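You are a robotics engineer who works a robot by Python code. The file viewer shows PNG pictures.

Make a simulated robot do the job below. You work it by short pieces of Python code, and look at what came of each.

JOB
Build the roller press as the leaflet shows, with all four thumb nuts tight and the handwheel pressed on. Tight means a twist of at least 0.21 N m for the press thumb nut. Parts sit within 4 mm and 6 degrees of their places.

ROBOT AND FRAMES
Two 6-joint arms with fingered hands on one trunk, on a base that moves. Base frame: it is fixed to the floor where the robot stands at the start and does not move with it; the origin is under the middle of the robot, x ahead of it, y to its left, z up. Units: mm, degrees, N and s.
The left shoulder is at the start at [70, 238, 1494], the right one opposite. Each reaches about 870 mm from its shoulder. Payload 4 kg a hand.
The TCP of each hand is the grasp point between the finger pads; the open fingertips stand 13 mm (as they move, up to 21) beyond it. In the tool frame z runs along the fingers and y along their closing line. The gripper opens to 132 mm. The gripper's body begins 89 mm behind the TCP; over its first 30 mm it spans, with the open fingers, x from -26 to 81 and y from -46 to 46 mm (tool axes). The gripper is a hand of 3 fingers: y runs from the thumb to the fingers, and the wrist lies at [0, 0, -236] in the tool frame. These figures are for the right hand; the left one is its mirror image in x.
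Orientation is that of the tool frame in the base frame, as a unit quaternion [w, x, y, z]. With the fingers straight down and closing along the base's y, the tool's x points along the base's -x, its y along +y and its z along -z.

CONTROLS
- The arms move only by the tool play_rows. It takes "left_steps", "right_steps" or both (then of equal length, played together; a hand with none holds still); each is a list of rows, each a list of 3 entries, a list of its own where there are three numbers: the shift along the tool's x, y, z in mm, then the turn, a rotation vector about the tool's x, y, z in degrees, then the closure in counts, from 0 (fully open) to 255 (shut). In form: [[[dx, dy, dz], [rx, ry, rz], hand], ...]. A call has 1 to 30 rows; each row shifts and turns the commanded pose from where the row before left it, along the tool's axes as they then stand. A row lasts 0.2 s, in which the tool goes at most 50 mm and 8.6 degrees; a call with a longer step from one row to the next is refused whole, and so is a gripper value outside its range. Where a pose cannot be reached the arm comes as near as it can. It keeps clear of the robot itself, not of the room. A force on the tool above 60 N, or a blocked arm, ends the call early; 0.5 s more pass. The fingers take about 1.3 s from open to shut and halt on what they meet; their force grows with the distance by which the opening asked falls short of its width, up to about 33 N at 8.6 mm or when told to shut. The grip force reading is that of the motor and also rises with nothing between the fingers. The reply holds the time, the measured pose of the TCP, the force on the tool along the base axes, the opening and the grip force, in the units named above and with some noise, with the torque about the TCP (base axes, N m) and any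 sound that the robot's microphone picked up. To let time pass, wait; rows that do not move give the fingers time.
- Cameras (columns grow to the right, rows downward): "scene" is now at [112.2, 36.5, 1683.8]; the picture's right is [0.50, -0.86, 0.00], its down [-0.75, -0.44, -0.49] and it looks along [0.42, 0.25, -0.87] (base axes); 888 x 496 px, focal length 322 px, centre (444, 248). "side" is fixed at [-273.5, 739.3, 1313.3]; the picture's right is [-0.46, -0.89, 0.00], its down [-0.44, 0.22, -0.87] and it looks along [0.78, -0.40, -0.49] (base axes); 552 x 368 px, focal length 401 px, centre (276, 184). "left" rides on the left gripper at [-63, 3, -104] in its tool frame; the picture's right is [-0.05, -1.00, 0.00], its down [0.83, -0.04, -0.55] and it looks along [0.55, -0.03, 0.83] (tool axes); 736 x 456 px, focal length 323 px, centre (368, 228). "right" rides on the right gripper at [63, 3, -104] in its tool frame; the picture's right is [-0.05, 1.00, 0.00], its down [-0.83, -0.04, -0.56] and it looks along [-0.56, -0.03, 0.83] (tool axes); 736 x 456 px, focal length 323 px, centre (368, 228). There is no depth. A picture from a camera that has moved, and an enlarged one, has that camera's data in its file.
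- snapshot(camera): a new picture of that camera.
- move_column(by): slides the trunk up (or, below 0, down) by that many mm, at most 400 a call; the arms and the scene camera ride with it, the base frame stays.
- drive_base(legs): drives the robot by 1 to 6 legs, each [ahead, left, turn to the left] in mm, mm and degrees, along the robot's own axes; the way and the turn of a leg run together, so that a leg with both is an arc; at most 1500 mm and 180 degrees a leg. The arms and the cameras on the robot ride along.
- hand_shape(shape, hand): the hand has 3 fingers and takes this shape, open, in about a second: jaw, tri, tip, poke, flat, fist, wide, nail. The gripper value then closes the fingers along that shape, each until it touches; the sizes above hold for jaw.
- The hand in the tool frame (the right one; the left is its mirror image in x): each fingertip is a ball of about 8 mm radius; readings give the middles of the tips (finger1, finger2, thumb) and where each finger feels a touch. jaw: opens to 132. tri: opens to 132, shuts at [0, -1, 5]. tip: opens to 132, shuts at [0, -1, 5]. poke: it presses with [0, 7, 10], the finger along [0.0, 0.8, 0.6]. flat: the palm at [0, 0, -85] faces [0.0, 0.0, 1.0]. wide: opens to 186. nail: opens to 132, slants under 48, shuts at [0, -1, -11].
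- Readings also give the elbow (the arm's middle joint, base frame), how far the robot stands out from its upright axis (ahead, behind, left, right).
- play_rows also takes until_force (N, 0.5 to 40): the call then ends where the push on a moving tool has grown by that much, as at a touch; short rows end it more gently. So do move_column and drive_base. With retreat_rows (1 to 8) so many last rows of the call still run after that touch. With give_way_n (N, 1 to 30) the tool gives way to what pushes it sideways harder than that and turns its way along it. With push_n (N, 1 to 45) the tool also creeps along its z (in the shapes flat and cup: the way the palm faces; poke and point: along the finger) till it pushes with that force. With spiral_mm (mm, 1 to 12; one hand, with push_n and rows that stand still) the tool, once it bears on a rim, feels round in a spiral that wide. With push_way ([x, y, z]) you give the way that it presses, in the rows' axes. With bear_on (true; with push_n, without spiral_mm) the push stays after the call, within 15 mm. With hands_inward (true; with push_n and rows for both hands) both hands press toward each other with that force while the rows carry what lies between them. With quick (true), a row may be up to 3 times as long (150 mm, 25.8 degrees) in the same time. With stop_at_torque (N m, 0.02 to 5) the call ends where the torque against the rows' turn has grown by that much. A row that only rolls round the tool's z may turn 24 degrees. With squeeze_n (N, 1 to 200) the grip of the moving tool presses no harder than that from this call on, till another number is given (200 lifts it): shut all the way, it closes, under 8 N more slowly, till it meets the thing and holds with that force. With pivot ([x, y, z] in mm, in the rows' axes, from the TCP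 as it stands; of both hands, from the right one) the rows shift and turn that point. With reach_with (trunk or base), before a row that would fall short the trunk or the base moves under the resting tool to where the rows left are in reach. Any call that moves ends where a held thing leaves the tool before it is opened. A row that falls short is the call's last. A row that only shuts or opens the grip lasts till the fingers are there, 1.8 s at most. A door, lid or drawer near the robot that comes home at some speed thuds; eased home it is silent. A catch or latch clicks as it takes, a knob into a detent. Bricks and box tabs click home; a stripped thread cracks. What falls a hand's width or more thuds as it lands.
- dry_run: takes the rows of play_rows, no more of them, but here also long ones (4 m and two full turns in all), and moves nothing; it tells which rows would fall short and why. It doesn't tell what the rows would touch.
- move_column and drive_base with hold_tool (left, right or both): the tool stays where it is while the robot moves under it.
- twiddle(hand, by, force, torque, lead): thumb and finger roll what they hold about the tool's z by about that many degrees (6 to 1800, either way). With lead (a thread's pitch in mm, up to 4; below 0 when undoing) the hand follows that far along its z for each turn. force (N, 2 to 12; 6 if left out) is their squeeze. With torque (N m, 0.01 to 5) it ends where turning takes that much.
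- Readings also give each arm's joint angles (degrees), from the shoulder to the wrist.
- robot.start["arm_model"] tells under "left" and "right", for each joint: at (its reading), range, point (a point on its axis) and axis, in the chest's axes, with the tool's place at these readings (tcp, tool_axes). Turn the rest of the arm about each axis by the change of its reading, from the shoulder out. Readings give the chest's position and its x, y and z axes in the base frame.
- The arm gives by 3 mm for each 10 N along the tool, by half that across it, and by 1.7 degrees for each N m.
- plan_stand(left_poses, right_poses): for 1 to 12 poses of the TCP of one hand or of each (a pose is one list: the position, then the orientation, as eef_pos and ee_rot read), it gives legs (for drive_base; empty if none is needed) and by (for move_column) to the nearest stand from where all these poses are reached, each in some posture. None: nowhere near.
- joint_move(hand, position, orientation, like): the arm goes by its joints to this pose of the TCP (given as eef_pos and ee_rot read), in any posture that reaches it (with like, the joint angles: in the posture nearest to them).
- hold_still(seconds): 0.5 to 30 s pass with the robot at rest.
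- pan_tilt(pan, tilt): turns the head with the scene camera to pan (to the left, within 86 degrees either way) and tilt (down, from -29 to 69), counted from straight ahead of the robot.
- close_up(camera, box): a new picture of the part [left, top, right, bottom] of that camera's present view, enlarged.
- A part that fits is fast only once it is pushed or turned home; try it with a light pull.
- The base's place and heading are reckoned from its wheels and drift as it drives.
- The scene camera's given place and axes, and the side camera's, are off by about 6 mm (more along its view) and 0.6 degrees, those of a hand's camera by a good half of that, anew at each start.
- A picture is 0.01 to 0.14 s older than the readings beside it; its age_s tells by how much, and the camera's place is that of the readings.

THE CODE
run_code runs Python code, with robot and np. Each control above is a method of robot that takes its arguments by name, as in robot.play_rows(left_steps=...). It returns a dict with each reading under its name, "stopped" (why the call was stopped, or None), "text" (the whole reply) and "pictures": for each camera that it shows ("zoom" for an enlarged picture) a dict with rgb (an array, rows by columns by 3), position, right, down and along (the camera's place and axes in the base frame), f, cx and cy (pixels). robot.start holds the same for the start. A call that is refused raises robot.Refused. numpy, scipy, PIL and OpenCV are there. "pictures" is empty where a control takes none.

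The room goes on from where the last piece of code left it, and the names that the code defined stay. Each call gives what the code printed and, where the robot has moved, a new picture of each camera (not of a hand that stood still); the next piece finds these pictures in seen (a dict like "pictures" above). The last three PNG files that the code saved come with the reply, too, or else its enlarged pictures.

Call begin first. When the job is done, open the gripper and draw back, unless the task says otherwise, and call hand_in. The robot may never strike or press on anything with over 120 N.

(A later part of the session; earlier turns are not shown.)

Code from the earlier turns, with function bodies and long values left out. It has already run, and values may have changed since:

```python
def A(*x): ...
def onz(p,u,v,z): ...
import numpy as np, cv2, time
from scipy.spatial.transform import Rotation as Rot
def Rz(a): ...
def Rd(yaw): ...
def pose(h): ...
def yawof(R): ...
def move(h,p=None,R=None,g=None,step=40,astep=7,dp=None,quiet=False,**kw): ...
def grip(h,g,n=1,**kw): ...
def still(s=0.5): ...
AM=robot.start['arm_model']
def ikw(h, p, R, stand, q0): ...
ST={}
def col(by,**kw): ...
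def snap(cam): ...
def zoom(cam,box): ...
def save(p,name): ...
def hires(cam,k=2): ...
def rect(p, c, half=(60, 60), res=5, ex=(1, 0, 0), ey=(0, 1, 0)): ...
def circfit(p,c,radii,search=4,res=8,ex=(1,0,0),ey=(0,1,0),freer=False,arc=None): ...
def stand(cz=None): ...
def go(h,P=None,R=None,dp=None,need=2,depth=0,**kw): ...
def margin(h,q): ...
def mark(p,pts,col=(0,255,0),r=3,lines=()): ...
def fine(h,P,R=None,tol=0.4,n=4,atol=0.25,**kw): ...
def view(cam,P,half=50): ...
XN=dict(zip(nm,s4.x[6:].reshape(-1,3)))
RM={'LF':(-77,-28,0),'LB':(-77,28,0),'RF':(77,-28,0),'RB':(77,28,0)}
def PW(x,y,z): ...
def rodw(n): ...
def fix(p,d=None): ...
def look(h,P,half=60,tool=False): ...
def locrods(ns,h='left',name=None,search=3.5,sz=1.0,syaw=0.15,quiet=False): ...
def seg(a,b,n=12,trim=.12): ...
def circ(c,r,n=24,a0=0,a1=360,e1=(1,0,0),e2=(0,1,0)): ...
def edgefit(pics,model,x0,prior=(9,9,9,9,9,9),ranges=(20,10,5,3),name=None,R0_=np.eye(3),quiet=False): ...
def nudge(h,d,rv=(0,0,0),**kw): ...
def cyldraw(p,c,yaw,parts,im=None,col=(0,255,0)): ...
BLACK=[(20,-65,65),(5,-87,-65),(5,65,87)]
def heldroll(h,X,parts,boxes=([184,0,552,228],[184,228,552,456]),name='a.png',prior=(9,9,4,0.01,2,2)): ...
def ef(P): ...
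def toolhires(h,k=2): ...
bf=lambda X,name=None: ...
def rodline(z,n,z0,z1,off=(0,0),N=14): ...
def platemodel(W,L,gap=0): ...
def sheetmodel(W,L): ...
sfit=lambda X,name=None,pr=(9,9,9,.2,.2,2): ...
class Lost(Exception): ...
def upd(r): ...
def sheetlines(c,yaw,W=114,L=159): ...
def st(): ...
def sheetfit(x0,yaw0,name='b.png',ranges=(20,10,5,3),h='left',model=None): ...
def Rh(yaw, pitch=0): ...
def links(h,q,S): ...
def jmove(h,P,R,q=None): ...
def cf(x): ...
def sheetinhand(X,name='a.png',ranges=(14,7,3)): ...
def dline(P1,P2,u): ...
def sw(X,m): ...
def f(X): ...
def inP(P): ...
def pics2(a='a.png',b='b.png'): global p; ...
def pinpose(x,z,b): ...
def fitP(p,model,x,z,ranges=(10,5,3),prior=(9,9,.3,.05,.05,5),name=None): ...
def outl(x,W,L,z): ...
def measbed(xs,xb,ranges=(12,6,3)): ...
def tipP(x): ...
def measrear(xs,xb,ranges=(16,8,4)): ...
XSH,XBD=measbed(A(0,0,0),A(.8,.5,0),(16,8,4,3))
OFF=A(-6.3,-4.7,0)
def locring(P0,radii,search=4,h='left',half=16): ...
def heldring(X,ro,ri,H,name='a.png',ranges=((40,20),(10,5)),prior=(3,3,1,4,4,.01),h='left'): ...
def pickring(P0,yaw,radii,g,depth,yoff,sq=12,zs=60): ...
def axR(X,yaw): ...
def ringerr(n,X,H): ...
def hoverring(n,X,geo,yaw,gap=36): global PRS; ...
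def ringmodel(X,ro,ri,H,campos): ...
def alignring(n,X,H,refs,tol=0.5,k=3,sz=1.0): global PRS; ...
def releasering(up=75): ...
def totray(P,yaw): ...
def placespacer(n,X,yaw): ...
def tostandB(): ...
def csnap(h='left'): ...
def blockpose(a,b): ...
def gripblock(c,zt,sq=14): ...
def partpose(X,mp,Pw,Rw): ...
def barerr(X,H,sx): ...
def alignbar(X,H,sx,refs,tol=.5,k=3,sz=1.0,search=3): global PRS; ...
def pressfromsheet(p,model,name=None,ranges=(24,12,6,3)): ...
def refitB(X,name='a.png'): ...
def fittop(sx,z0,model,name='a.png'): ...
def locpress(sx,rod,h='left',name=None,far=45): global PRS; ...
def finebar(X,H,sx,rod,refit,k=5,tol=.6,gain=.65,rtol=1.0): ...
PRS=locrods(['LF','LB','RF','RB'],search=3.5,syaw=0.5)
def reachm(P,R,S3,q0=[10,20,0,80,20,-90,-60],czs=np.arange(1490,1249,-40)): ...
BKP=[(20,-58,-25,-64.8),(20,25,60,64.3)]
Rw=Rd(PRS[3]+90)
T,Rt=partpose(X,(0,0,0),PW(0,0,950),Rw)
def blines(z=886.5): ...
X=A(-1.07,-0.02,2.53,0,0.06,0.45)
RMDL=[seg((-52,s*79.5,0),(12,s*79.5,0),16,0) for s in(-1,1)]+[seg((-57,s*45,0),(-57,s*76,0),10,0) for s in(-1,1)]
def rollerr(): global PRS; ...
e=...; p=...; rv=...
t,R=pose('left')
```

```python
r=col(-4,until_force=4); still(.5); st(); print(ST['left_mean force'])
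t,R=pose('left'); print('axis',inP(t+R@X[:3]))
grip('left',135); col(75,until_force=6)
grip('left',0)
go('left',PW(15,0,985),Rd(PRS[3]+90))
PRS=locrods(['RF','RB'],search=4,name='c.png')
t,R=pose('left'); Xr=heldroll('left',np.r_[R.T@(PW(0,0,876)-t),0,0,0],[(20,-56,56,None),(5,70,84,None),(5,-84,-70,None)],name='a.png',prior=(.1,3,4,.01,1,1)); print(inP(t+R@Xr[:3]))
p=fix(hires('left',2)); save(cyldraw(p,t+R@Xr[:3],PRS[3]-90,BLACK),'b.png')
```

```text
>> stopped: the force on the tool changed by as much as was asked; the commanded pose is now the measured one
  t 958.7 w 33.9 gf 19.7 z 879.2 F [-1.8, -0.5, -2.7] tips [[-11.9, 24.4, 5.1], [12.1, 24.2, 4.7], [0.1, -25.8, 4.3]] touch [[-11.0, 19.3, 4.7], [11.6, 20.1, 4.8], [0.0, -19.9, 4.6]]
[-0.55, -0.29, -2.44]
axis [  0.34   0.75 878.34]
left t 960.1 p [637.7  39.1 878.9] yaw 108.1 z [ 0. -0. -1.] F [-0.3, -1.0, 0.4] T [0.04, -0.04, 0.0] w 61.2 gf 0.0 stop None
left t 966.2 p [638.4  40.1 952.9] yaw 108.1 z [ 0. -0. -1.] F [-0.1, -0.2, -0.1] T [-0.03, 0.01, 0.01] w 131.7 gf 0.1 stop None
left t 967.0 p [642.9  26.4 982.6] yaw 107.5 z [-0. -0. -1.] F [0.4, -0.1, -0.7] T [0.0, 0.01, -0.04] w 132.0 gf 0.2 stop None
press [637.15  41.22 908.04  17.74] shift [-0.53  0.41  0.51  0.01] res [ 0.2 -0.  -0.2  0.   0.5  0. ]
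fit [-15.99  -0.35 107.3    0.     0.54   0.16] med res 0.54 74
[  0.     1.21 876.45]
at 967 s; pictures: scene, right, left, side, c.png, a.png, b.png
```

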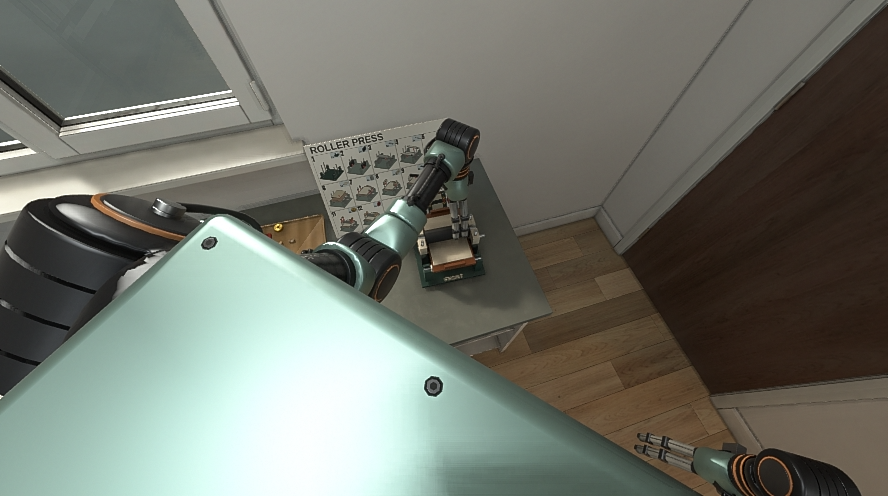

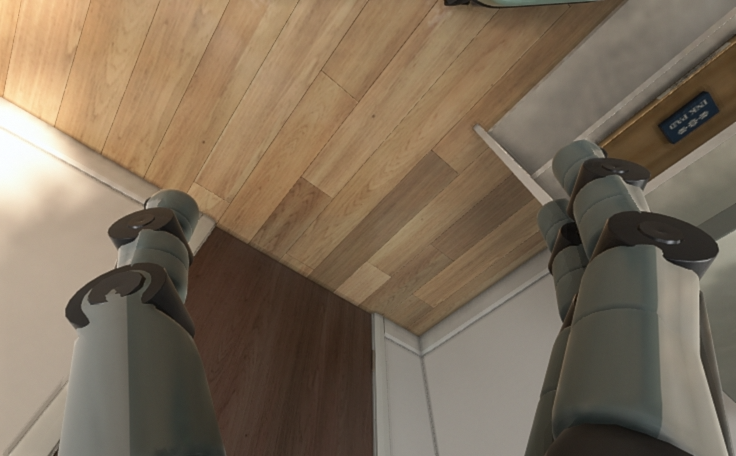

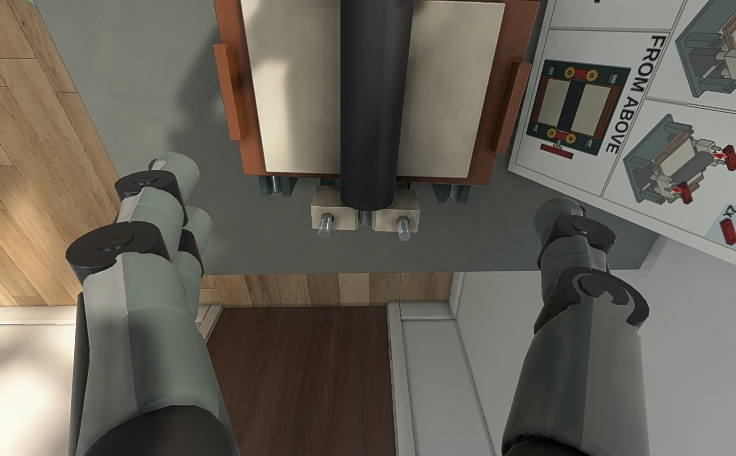

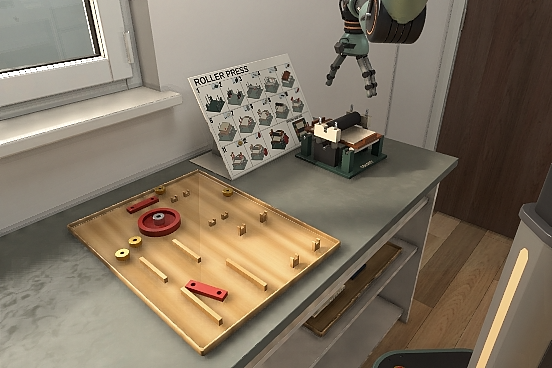

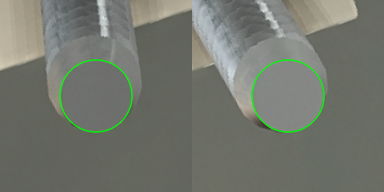

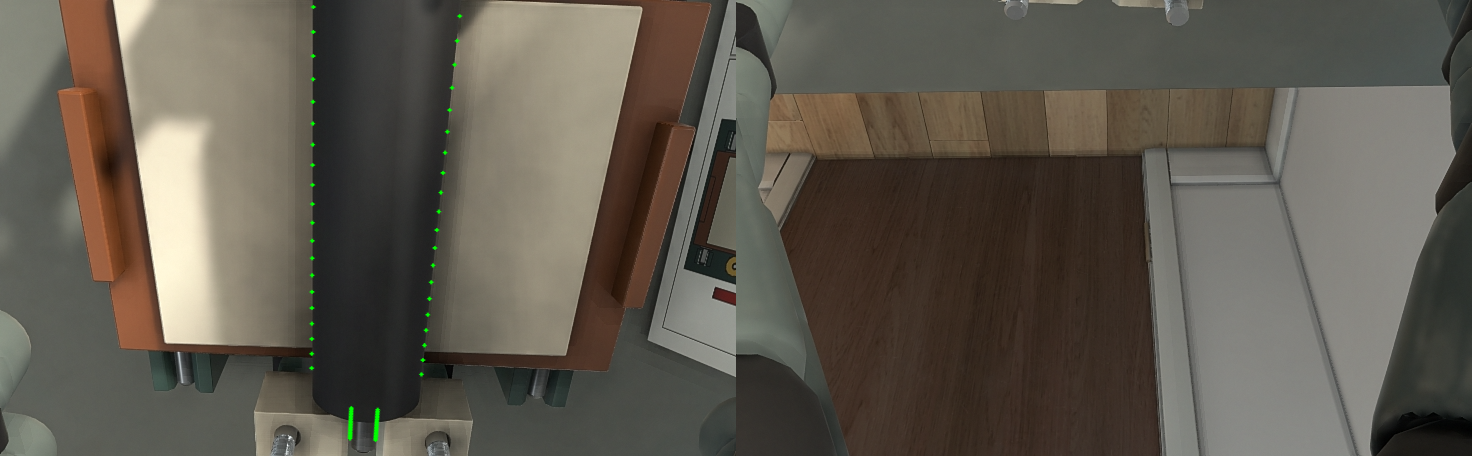

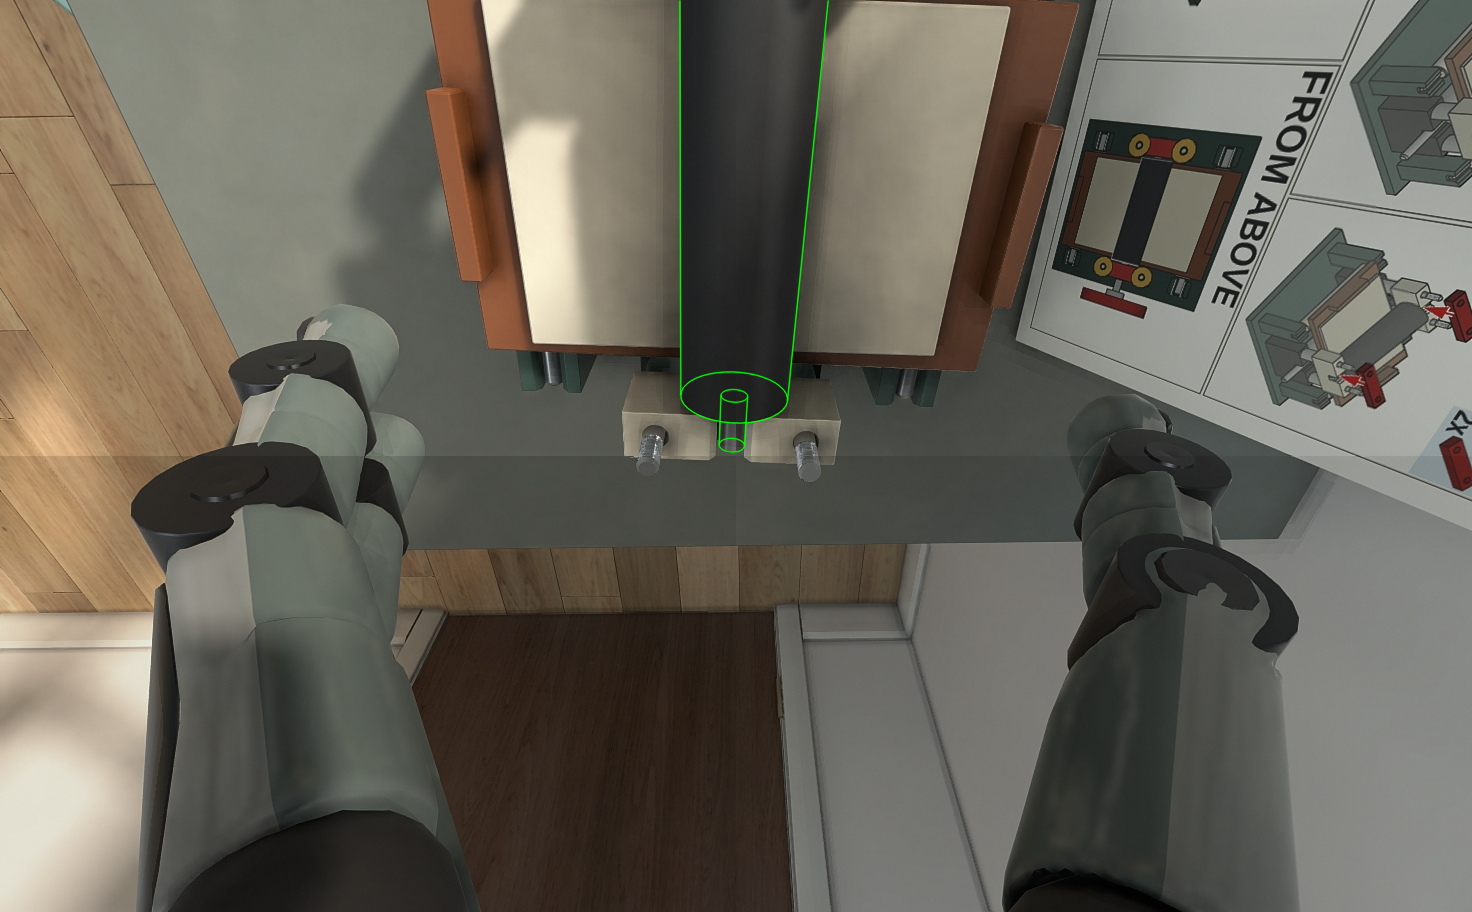

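```python
print(XN, OFF)
p=hires('scene',2); save(p,'a.png')
save(hires('side',2),'b.png')
```

```text
{'LB': array([648.62, 127.48, 909.18]), 'LF': array([595.45, 110.06, 909.17]), 'RB': array([696.65, -18.82, 909.19]), 'RF': array([643.42, -36.24, 909.19]), 'b1a': array([512.41, 706.09, 825.21]), 'b1b': array([493.24, 758.66, 825.21]), 'b2a': array([555.17, 730.97, 825.24]), 'b2b': array([601.13, 763.03, 825.25]), 'hub': array([534.95, 635.17, 790.75]), 'nut1': array([449.15, 730.5 , 781.82]), 'nut2': array([481.04, 699.28, 781.72]), 'nut3': array([677.99, 600.22, 781.81]), 'nut4': array([586.33, 445.57, 781.81]), 'sp1': array([555.85, 476.96, 788.59]), 'sp2': array([513.62, 461.53, 788.58]), 'sp3': array([500.01, 423.94, 788.54]), 'sp4': array([574.54, 789.81, 788.61]), 'st1a': array([643.25, 628.06, 776.8 ]), 'st1b': array([624.07, 680.68, 776.79]), 'up1a': array([711.94, 501.19, 800.75]), 'up1b': array([696.21, 554.88, 800.75]), 'up2a': array([626.9 , 465.8 , 800.67]), 'up2b': array([675.38, 493.65, 800.67])} [-6.3 -4.7  0. ]
at 967 s; pictures: a.png, b.png
```

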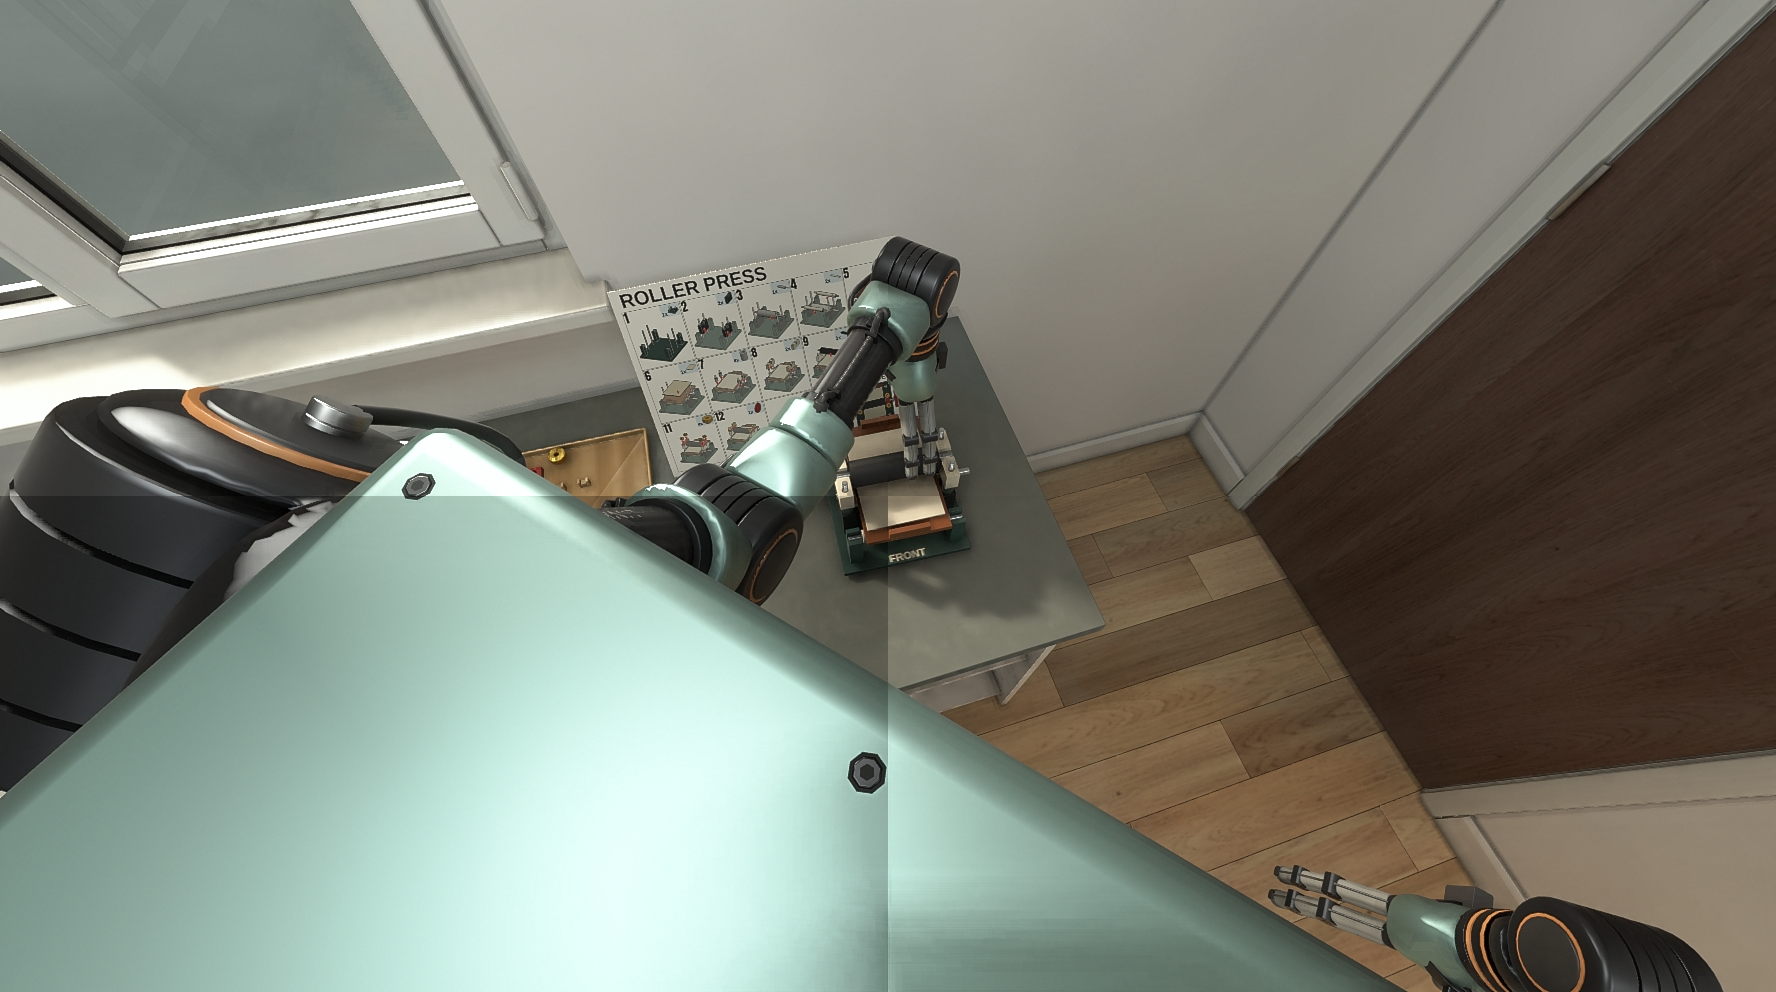

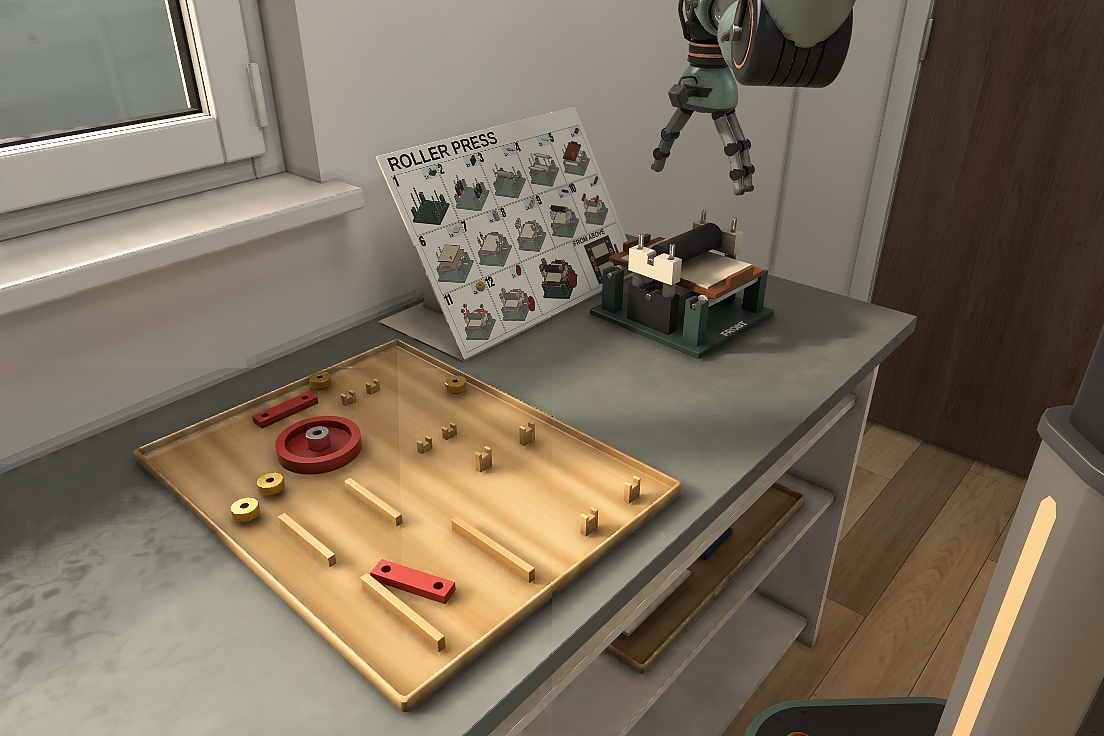

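```python
z=zoom('side',[215,85,335,175]); z2=zoom('side',[165,265,255,325]); z3=zoom('side',[115,175,205,240])
save(np.vstack([cv2.resize(z['rgb'],(1104,736),interpolation=cv2.INTER_CUBIC)]),'a.png'); save(np.hstack([z2['rgb'],z3['rgb']]),'b.png')
c1,a1=blockpose(XN['st1a'],XN['st1b']); print(c1,a1)
S=snap('side')
h1=onz(S,385/2,569/2,776.8); h2=onz(S,437/2,585/2,776.8); print(h1,h2,np.linalg.norm(h1-h2),blockpose(h1,h2))
print(onz(S,261/2,416/2,776.8),onz(S,303/2,401/2,776.8))
for yaw in (a1,a1+180):
    for S3 in ((33,38,-25),(1,134,-17),(-25,200,-4)):
        print(yaw,S3,reachm(c1+A(0,0,5),Rd(yaw),S3,q0=[10,20,0,80,20,-90,-140 if yaw<200 else 40]))
c2,a2=blockpose(h1,h2)
for yaw in (a2%360,(a2+180)%360):
    for S3 in ((33,38,-25),(1,134,-17),(-25,200,-4)):
        print(yaw,S3,reachm(c2+A(0,0,5),Rd(yaw),S3,q0=[10,20,0,80,20,-90,-50 if yaw>100 else 130]))
print(ST['left_joint angles'],AM['left']['range'])
```

```text
[633.66 654.37 776.79] 110.03066463570691
[301.54 621.9  776.8 ] [259.62 585.43 776.8 ] 55.57301892650323 (array([280.58, 603.66, 776.8 ]), np.float64(-138.9811357866593))
[628.84 679.71 776.8 ] [640.78 626.23 776.8 ]
110.03066463570691 (33, 38, -25) (-99, 1490)
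110.03066463570691 (1, 134, -17) (-99, 1490)
110.03066463570691 (-25, 200, -4) (-99, 1490)
290.0306646357069 (33, 38, -25) (-99, 1490)
290.0306646357069 (1, 134, -17) (7, 1250)
290.0306646357069 (-25, 200, -4) (-99, 1490)
221.0188642133407 (33, 38, -25) (26, 1490)
221.0188642133407 (1, 134, -17) (33, 1490)
221.0188642133407 (-25, 200, -4) (43, 1410)
41.01886421334069 (33, 38, -25) (26, 1490)
41.01886421334069 (1, 134, -17) (33, 1490)
41.01886421334069 (-25, 200, -4) (38, 1450)
[25.1, 2.5, 0.0, 72.2, 2.4, -97.2, -137.5] [[-66.0, 170.0], [-23.0, 147.0], [0.0, 0.0], [2.0, 144.0], [-164.0, 164.0], [-115.0, 115.0], [-172.0, 172.0]]
at 967 s; pictures: a.png, b.png
```

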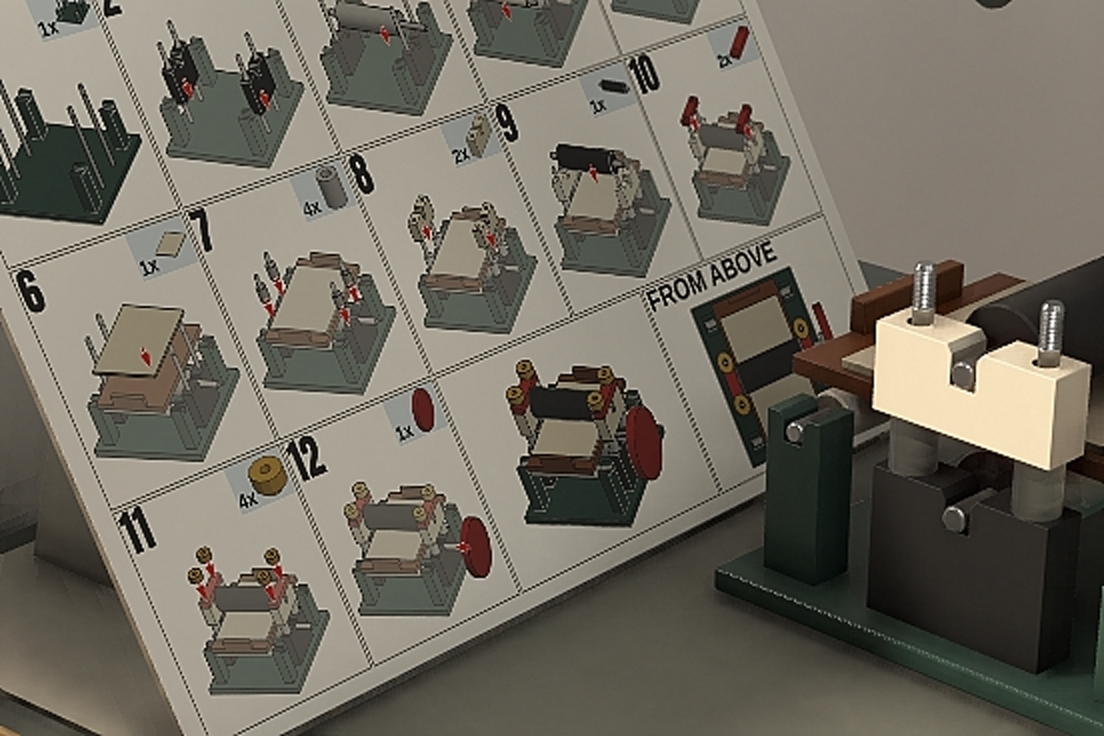

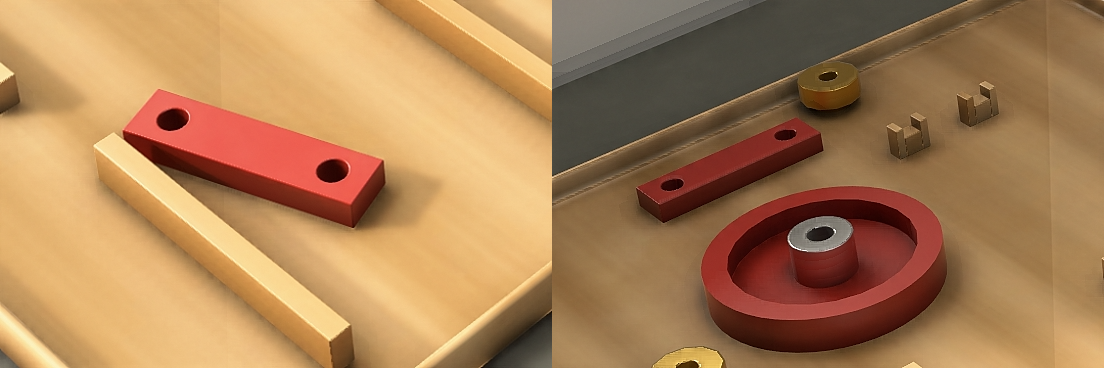

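```python
c2o=c2+OFF
go('left',PW(-190,-60,975),Rd(175),g=170)
go('left',[c2o[0]+40,c2o[1]-80,900],Rd(215))
go('left',[c2o[0],c2o[1],840],Rd(221))
print(ST['left_joint angles'],ST['chest position']); st()
p=fix(hires('left',2)); save(p,'a.png')
save(rect(p,c2o,(70,70),6,ex=Rz(41)@A(0,-1,0),ey=Rz(41)@A(1,0,0)),'b.png')
```

```text
left t 969.6 p [523.9 207.  973.5] yaw 175.1 z [-0. -0. -1.] F [-0.9, -0.3, 0.1] T [-0.01, -0.04, 0.0] w 42.5 gf 0.1 stop None
Traceback (most recent call last):
  File "code182", line 3, in <module>
    go('left',[c2o[0]+40,c2o[1]-80,900],Rd(215))
    ~~^^^^^^^^^^^^^^^^^^^^^^^^^^^^^^^^^^^^^^^^^^
RuntimeError: no trunk height [314.28 518.96 900.  ] (np.float64(-11.1), np.float64(-117.0), np.int64(1370))
at 970 s; pictures: scene, left, side
```

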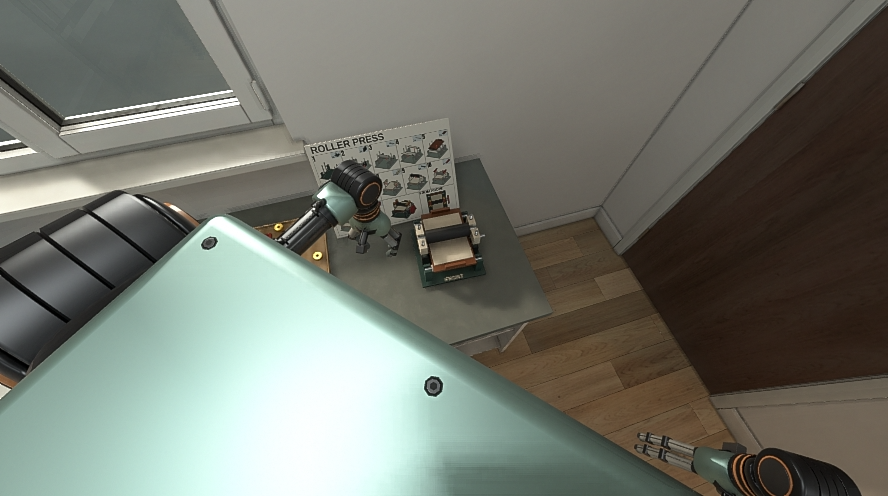

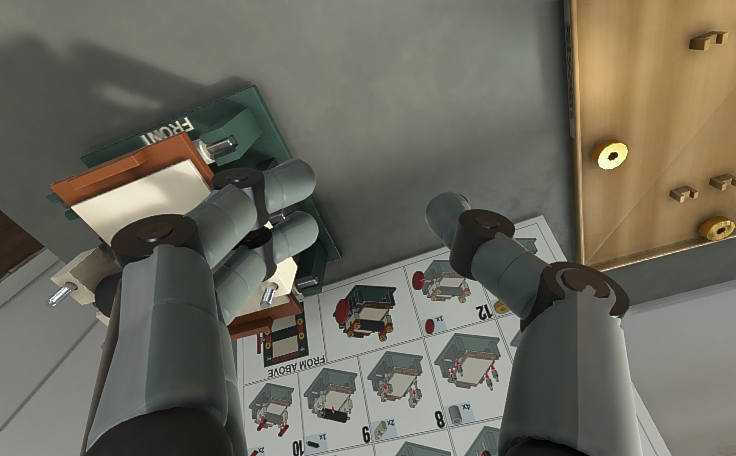

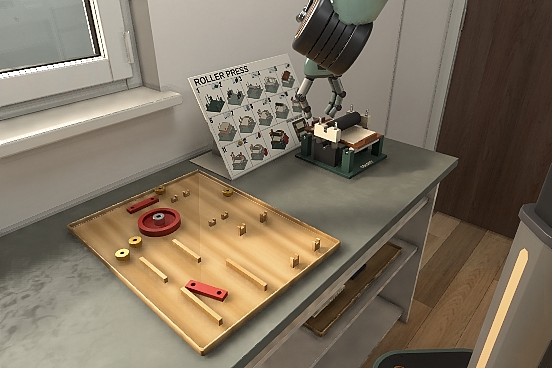

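```python
for P in (A(480,350,870),A(400,450,850),A(400,450,830),A(c2o[0],c2o[1],850),A(c2o[0],c2o[1],830),A(c2o[0],c2o[1],800)):
    out=[]
    for cz in (1490,1430,1370):
        q,e=ikw('left',P,Rd(215),stand(cz),ST['left_joint angles']); out.append((round(margin('left',q)),round(e),q.round(0)[[0,1,3]]))
    print(P,out)
```

```text
[480. 350. 870.] [(37, 0, array([-26.,  43.,  89.])), (23, 0, array([-35.,  57., 101.])), (-10, 6, array([-53.,  90., 110.]))]
[400. 450. 850.] [(21, 0, array([-45.,  52.,  85.])), (1, 0, array([-65.,  76.,  98.])), (-6, 47, array([-66.,  86., 102.]))]
[400. 450. 830.] [(25, 0, array([-41.,  47.,  81.])), (10, 0, array([-56.,  65.,  94.])), (-3, 31, array([-66.,  83., 100.]))]
[274.28 598.96 850.  ] [(4, 0, array([-62.,  54.,  68.])), (0, 39, array([-66.,  61.,  67.])), (0, 79, array([-66.,  65.,  57.]))]
[274.28 598.96 830.  ] [(10, 0, array([-56.,  49.,  62.])), (0, 23, array([-66.,  59.,  69.])), (0, 67, array([-66.,  64.,  60.]))]
[274.28 598.96 800.  ] [(20, 0, array([-46.,  44.,  52.])), (1, 0, array([-65.,  56.,  70.])), (0, 46, array([-66.,  62.,  65.]))]
at 970 s; pictures: none, as the robot has not moved
```

```python
go('left',[480,330,880],Rd(205))
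go('left',[400,450,835],Rd(215))
go('left',[c2o[0],c2o[1],825],Rd(221))
print(ST['left_joint angles'],ST['chest position']); st()
p=fix(hires('left',2)); save(p,'a.png')
save(rect(p,c2o,(70,70),6,ex=Rz(41)@A(0,-1,0),ey=Rz(41)@A(1,0,0)),'b.png')
```

```text
left t 971.6 p [476.1 327.8 880.8] yaw -155.0 z [ 0. -0. -1.] F [0.3, -0.3, 0.4] T [0.01, -0.02, 0.01] w 42.6 gf 0.0 stop None
left t 972.9 p [400.  449.6 835.4] yaw -145.0 z [ 0. -0. -1.] F [-0.1, -0.2, -0.1] T [0.02, 0.02, 0.02] w 42.6 gf 0.1 stop None
left t 974.5 p [273.7 597.4 823.5] yaw -138.9 z [ 0.  0. -1.] F [0.6, -0.2, 0.4] T [0.02, 0.02, -0.02] w 42.6 gf 0.0 stop None
[-55.2, 49.0, 0.0, 62.4, 96.2, -25.6, -76.7] [33.9, 35.8, 1488.0]
  t 974.5 w 42.6 gf 0.0 z 823.5 F [0.6, -0.2, 0.4] tips [[-12.0, 30.7, 6.2], [11.2, 29.7, 5.1], [-0.9, -30.4, 4.4]] touch None
at 974 s; pictures: scene, left, side, a.png, b.png
```

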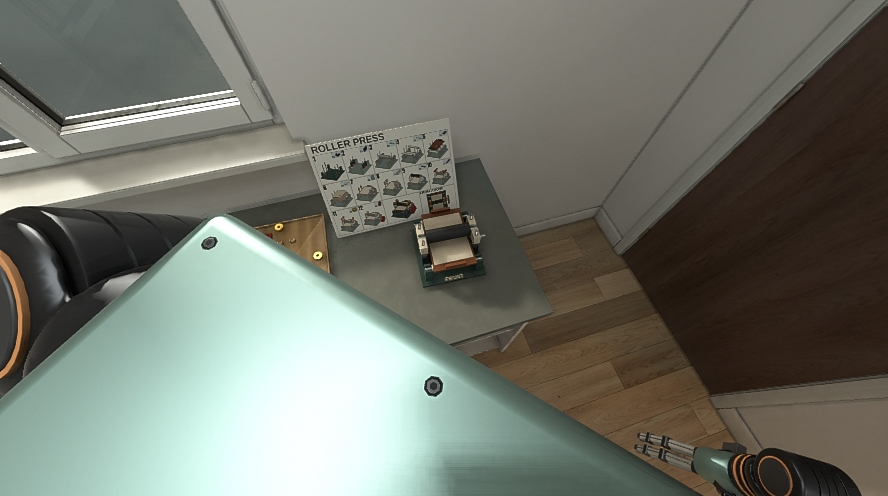

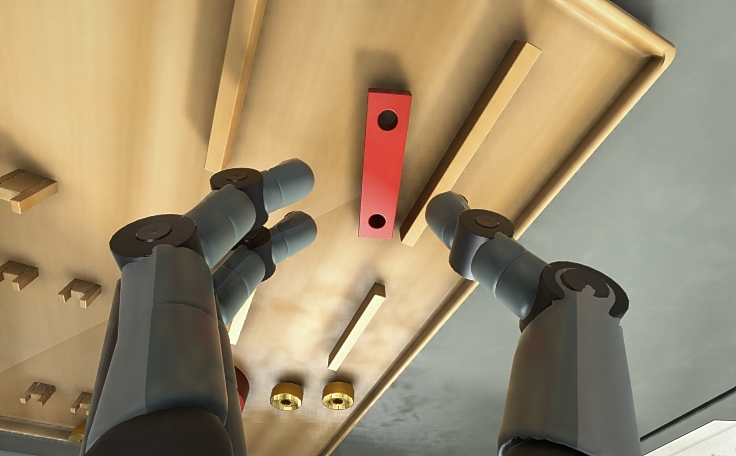

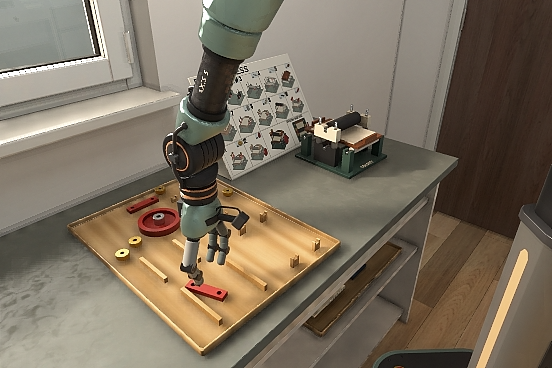

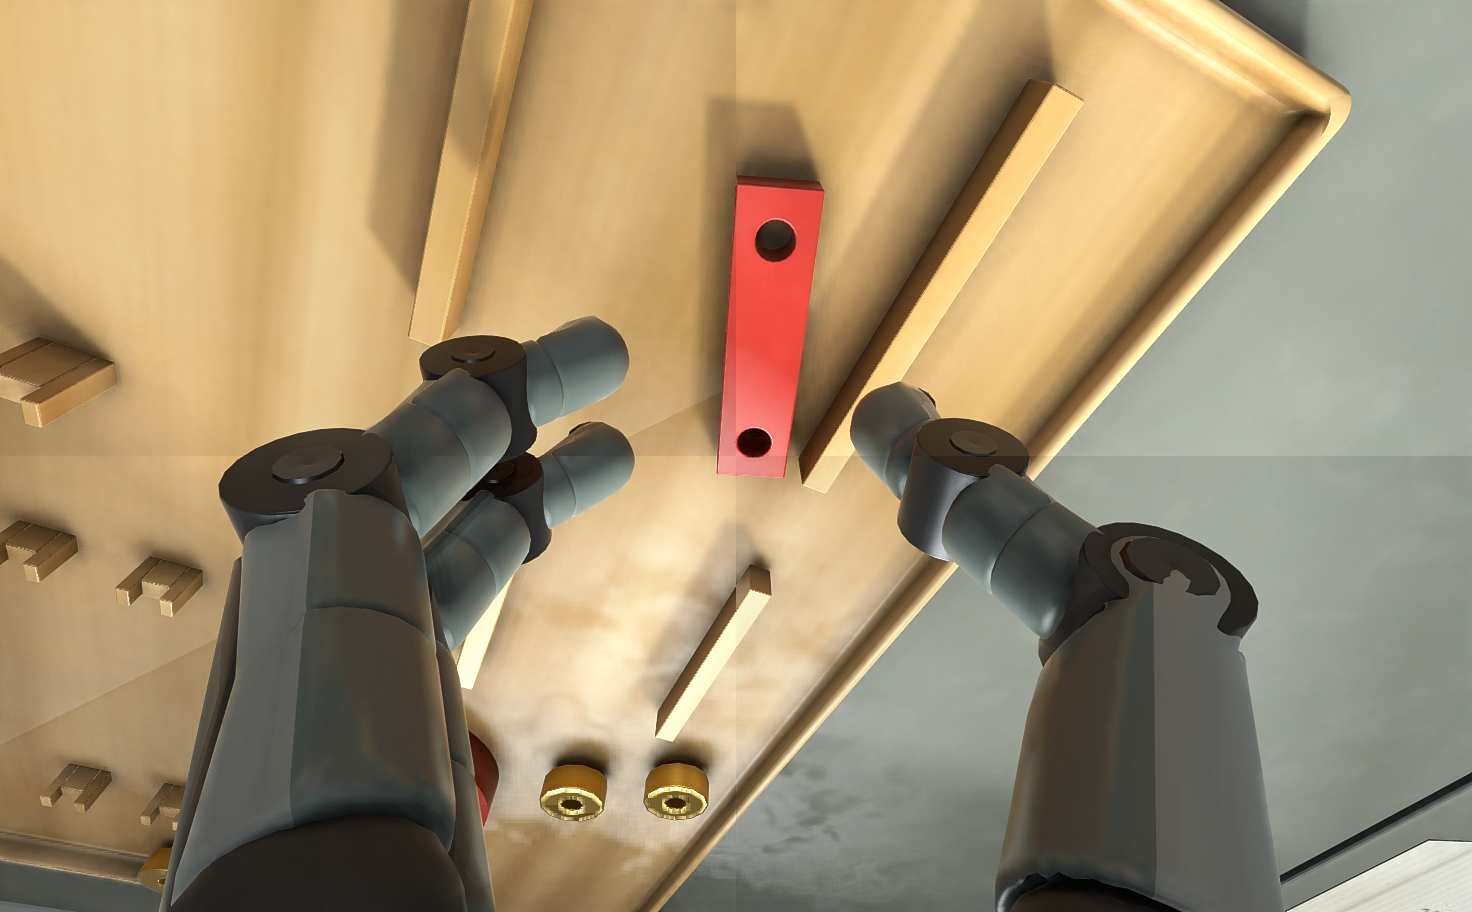

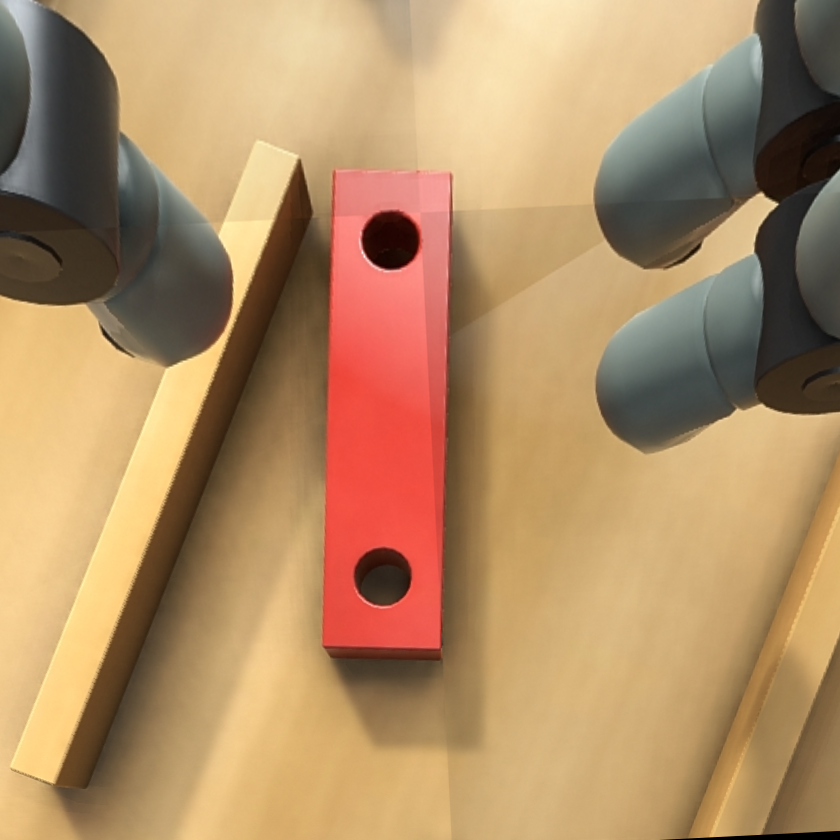

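```python
ex=Rz(41)@A(0,-1,0); ey=Rz(41)@A(1,0,0)
def rp(px,py): return c2o+ex*(px-420)/6+ey*(420-py)/6
def strapmodel(H=10,r=4.9,L=40,W=10):
    m=[circ((-28,0,0),r),circ((28,0,0),r),seg((-L,-W,0),(-L,W,0),8),seg((L,-W,0),(L,W,0),8)]
    for s in(-1,1): m+=[seg((-L,s*W,0),(L,s*W,0),24,.05)]
    return m
SM=strapmodel()
def locstrap(c,yaw,name='a.png',ranges=(14,8,4,3),prior=(5,5,4,.01,.01,4)):
    R=Rd(yaw); pics=[look('left',c+R@A(s*28,0,0),24) for s in(-1,1)]
    X_=edgefit(pics,SM,np.r_[c,0,0,0],prior=prior,R0_=R,ranges=ranges,name=name)
    return X_[:3],yaw+X_[5]
a=rp(391,240); b=rp(383,577); c,yw=blockpose(a,b); yw%=360; print(c,yw,np.linalg.norm(a-b))
c,yw=locstrap(c,yw); print(c,yw)
for s_ in(-1,1):
    P0=c+Rd(yw)@A(s_*28,0,0); z=look('left',P0,12); P,rr,sc=circfit(z,P0,[4.9],search=1.2,freer=True); print(P,rr)
# thickness from the near end face
z=look('left',c+Rd(yw)@A(-40,0,5),14); R=Rd(yw)
im=rect(z,c+R@A(-40,0,5),(14,12),20,ex=R[:,1],ey=A(0,0,1)); save(im,'b.png')
```

```text
[272.12 604.37 776.8 ] 219.64011820907058 56.182490352619844
fit [272.26 604.65 776.05   0.    -0.     0.08] med res 0.99 109
[272.26 604.65 776.05] 219.72046065774728
[250.66 586.6  776.05] [4.86]
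[294.11 622.6  776.05] [4.98]
at 974 s; pictures: a.png, b.png
```

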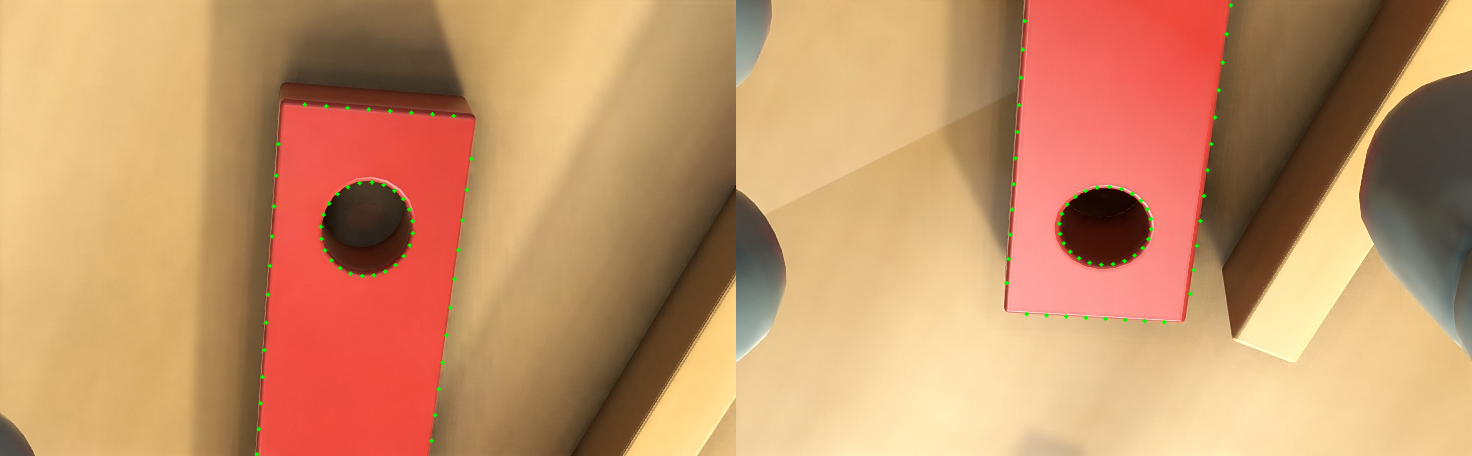

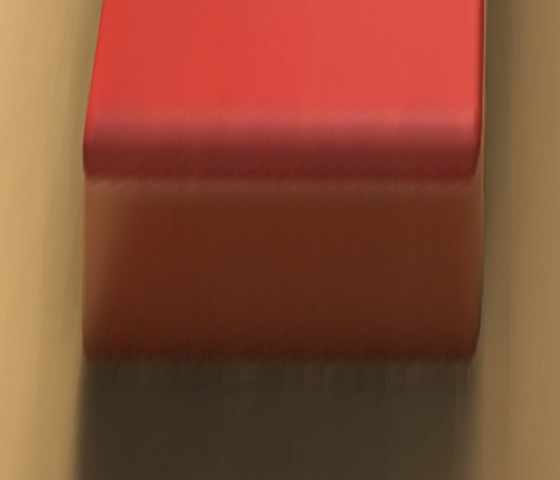

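```python
R=Rd(yw); T=c+R@A(-24,1.0,0)
move('left',[T[0],T[1],800],R,g=205,step=12); fine('left',[T[0],T[1],800],R,n=2,tol=.7); st()
c,yw2=locstrap(c,yw,ranges=(8,4,3)); t,Rr=pose('left'); print('strap in tool',Rr.T@(c-t),yw2-yawof(Rr)-360)
```

```text
left t 975.6 p [253.9 588.3 801.4] yaw -140.0 z [ 0.  0. -1.] F [-0.2, -0.1, 0.4] T [0.01, 0.04, -0.02] w 23.7 gf 0.1 stop None
left fine 2 at [254.5 589.1 799.9] err [ 0.06  0.56 -0.1 ] aerr 0.23 F [0.4, -0.8, -1.4]
  t 976.5 w 25.8 gf 0.2 z 799.9 F [0.4, -0.8, -1.4] tips [[-12.7, 20.3, 5.1], [12.5, 21.1, 5.4], [0.2, -22.4, 4.5]] touch None
fit [271.83 605.36 776.56   0.    -0.    -0.15] med res 0.67 113
strap in tool [23.7  -1.48 23.36] 0.05164322771730667
at 977 s; pictures: scene, left, side, a.png
```

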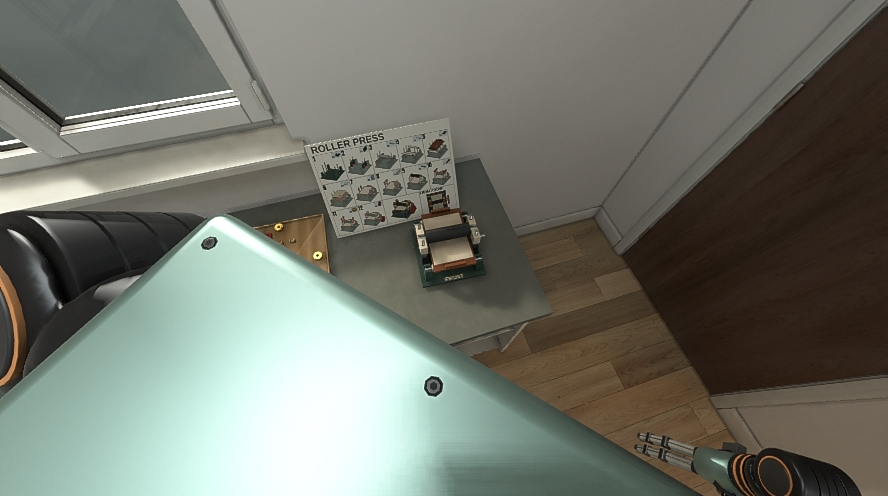

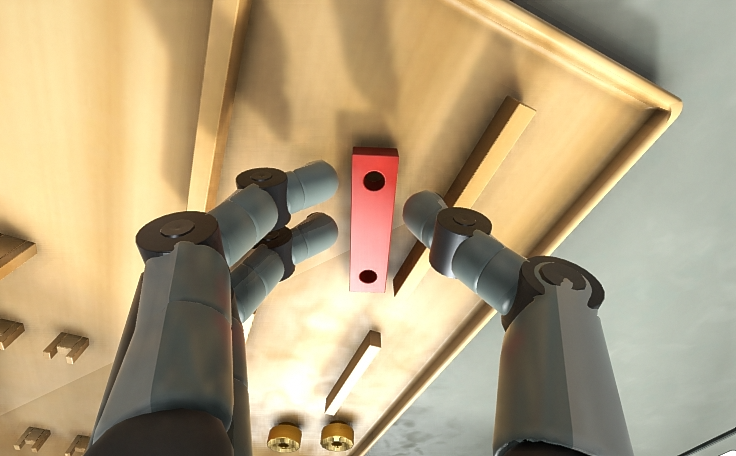

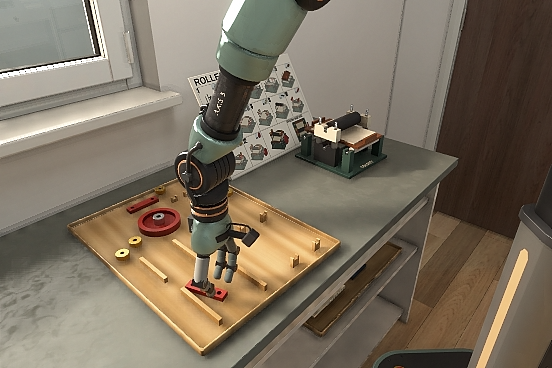

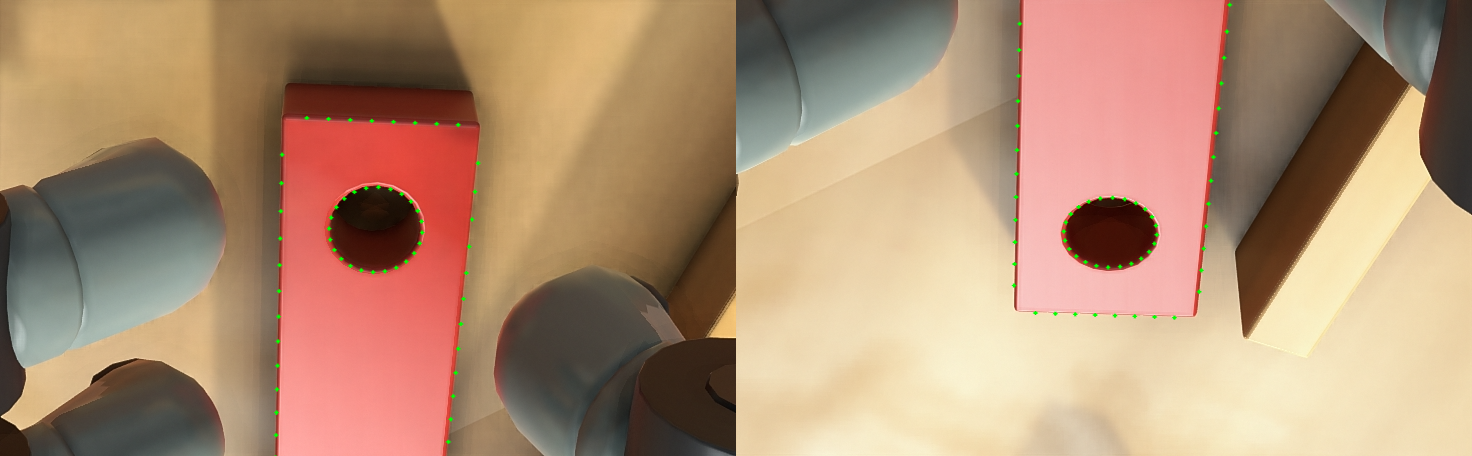

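```python
r=col(-22,until_force=2.5); st(); save(look('left',A(0,0,8),45,tool=True),'a.png'); save(view('side',c,60),'b.png')
```

```text
>> stopped: the force on the tool changed by as much as was asked; the commanded pose is now the measured one
  t 978.5 w 26.4 gf 0.1 z 781.9 F [0.4, 0.2, -0.7] tips [[-12.7, 20.3, 5.1], [12.5, 21.1, 5.4], [0.2, -22.4, 4.5]] touch None
at 979 s; pictures: scene, right, left, side, a.png, b.png
```

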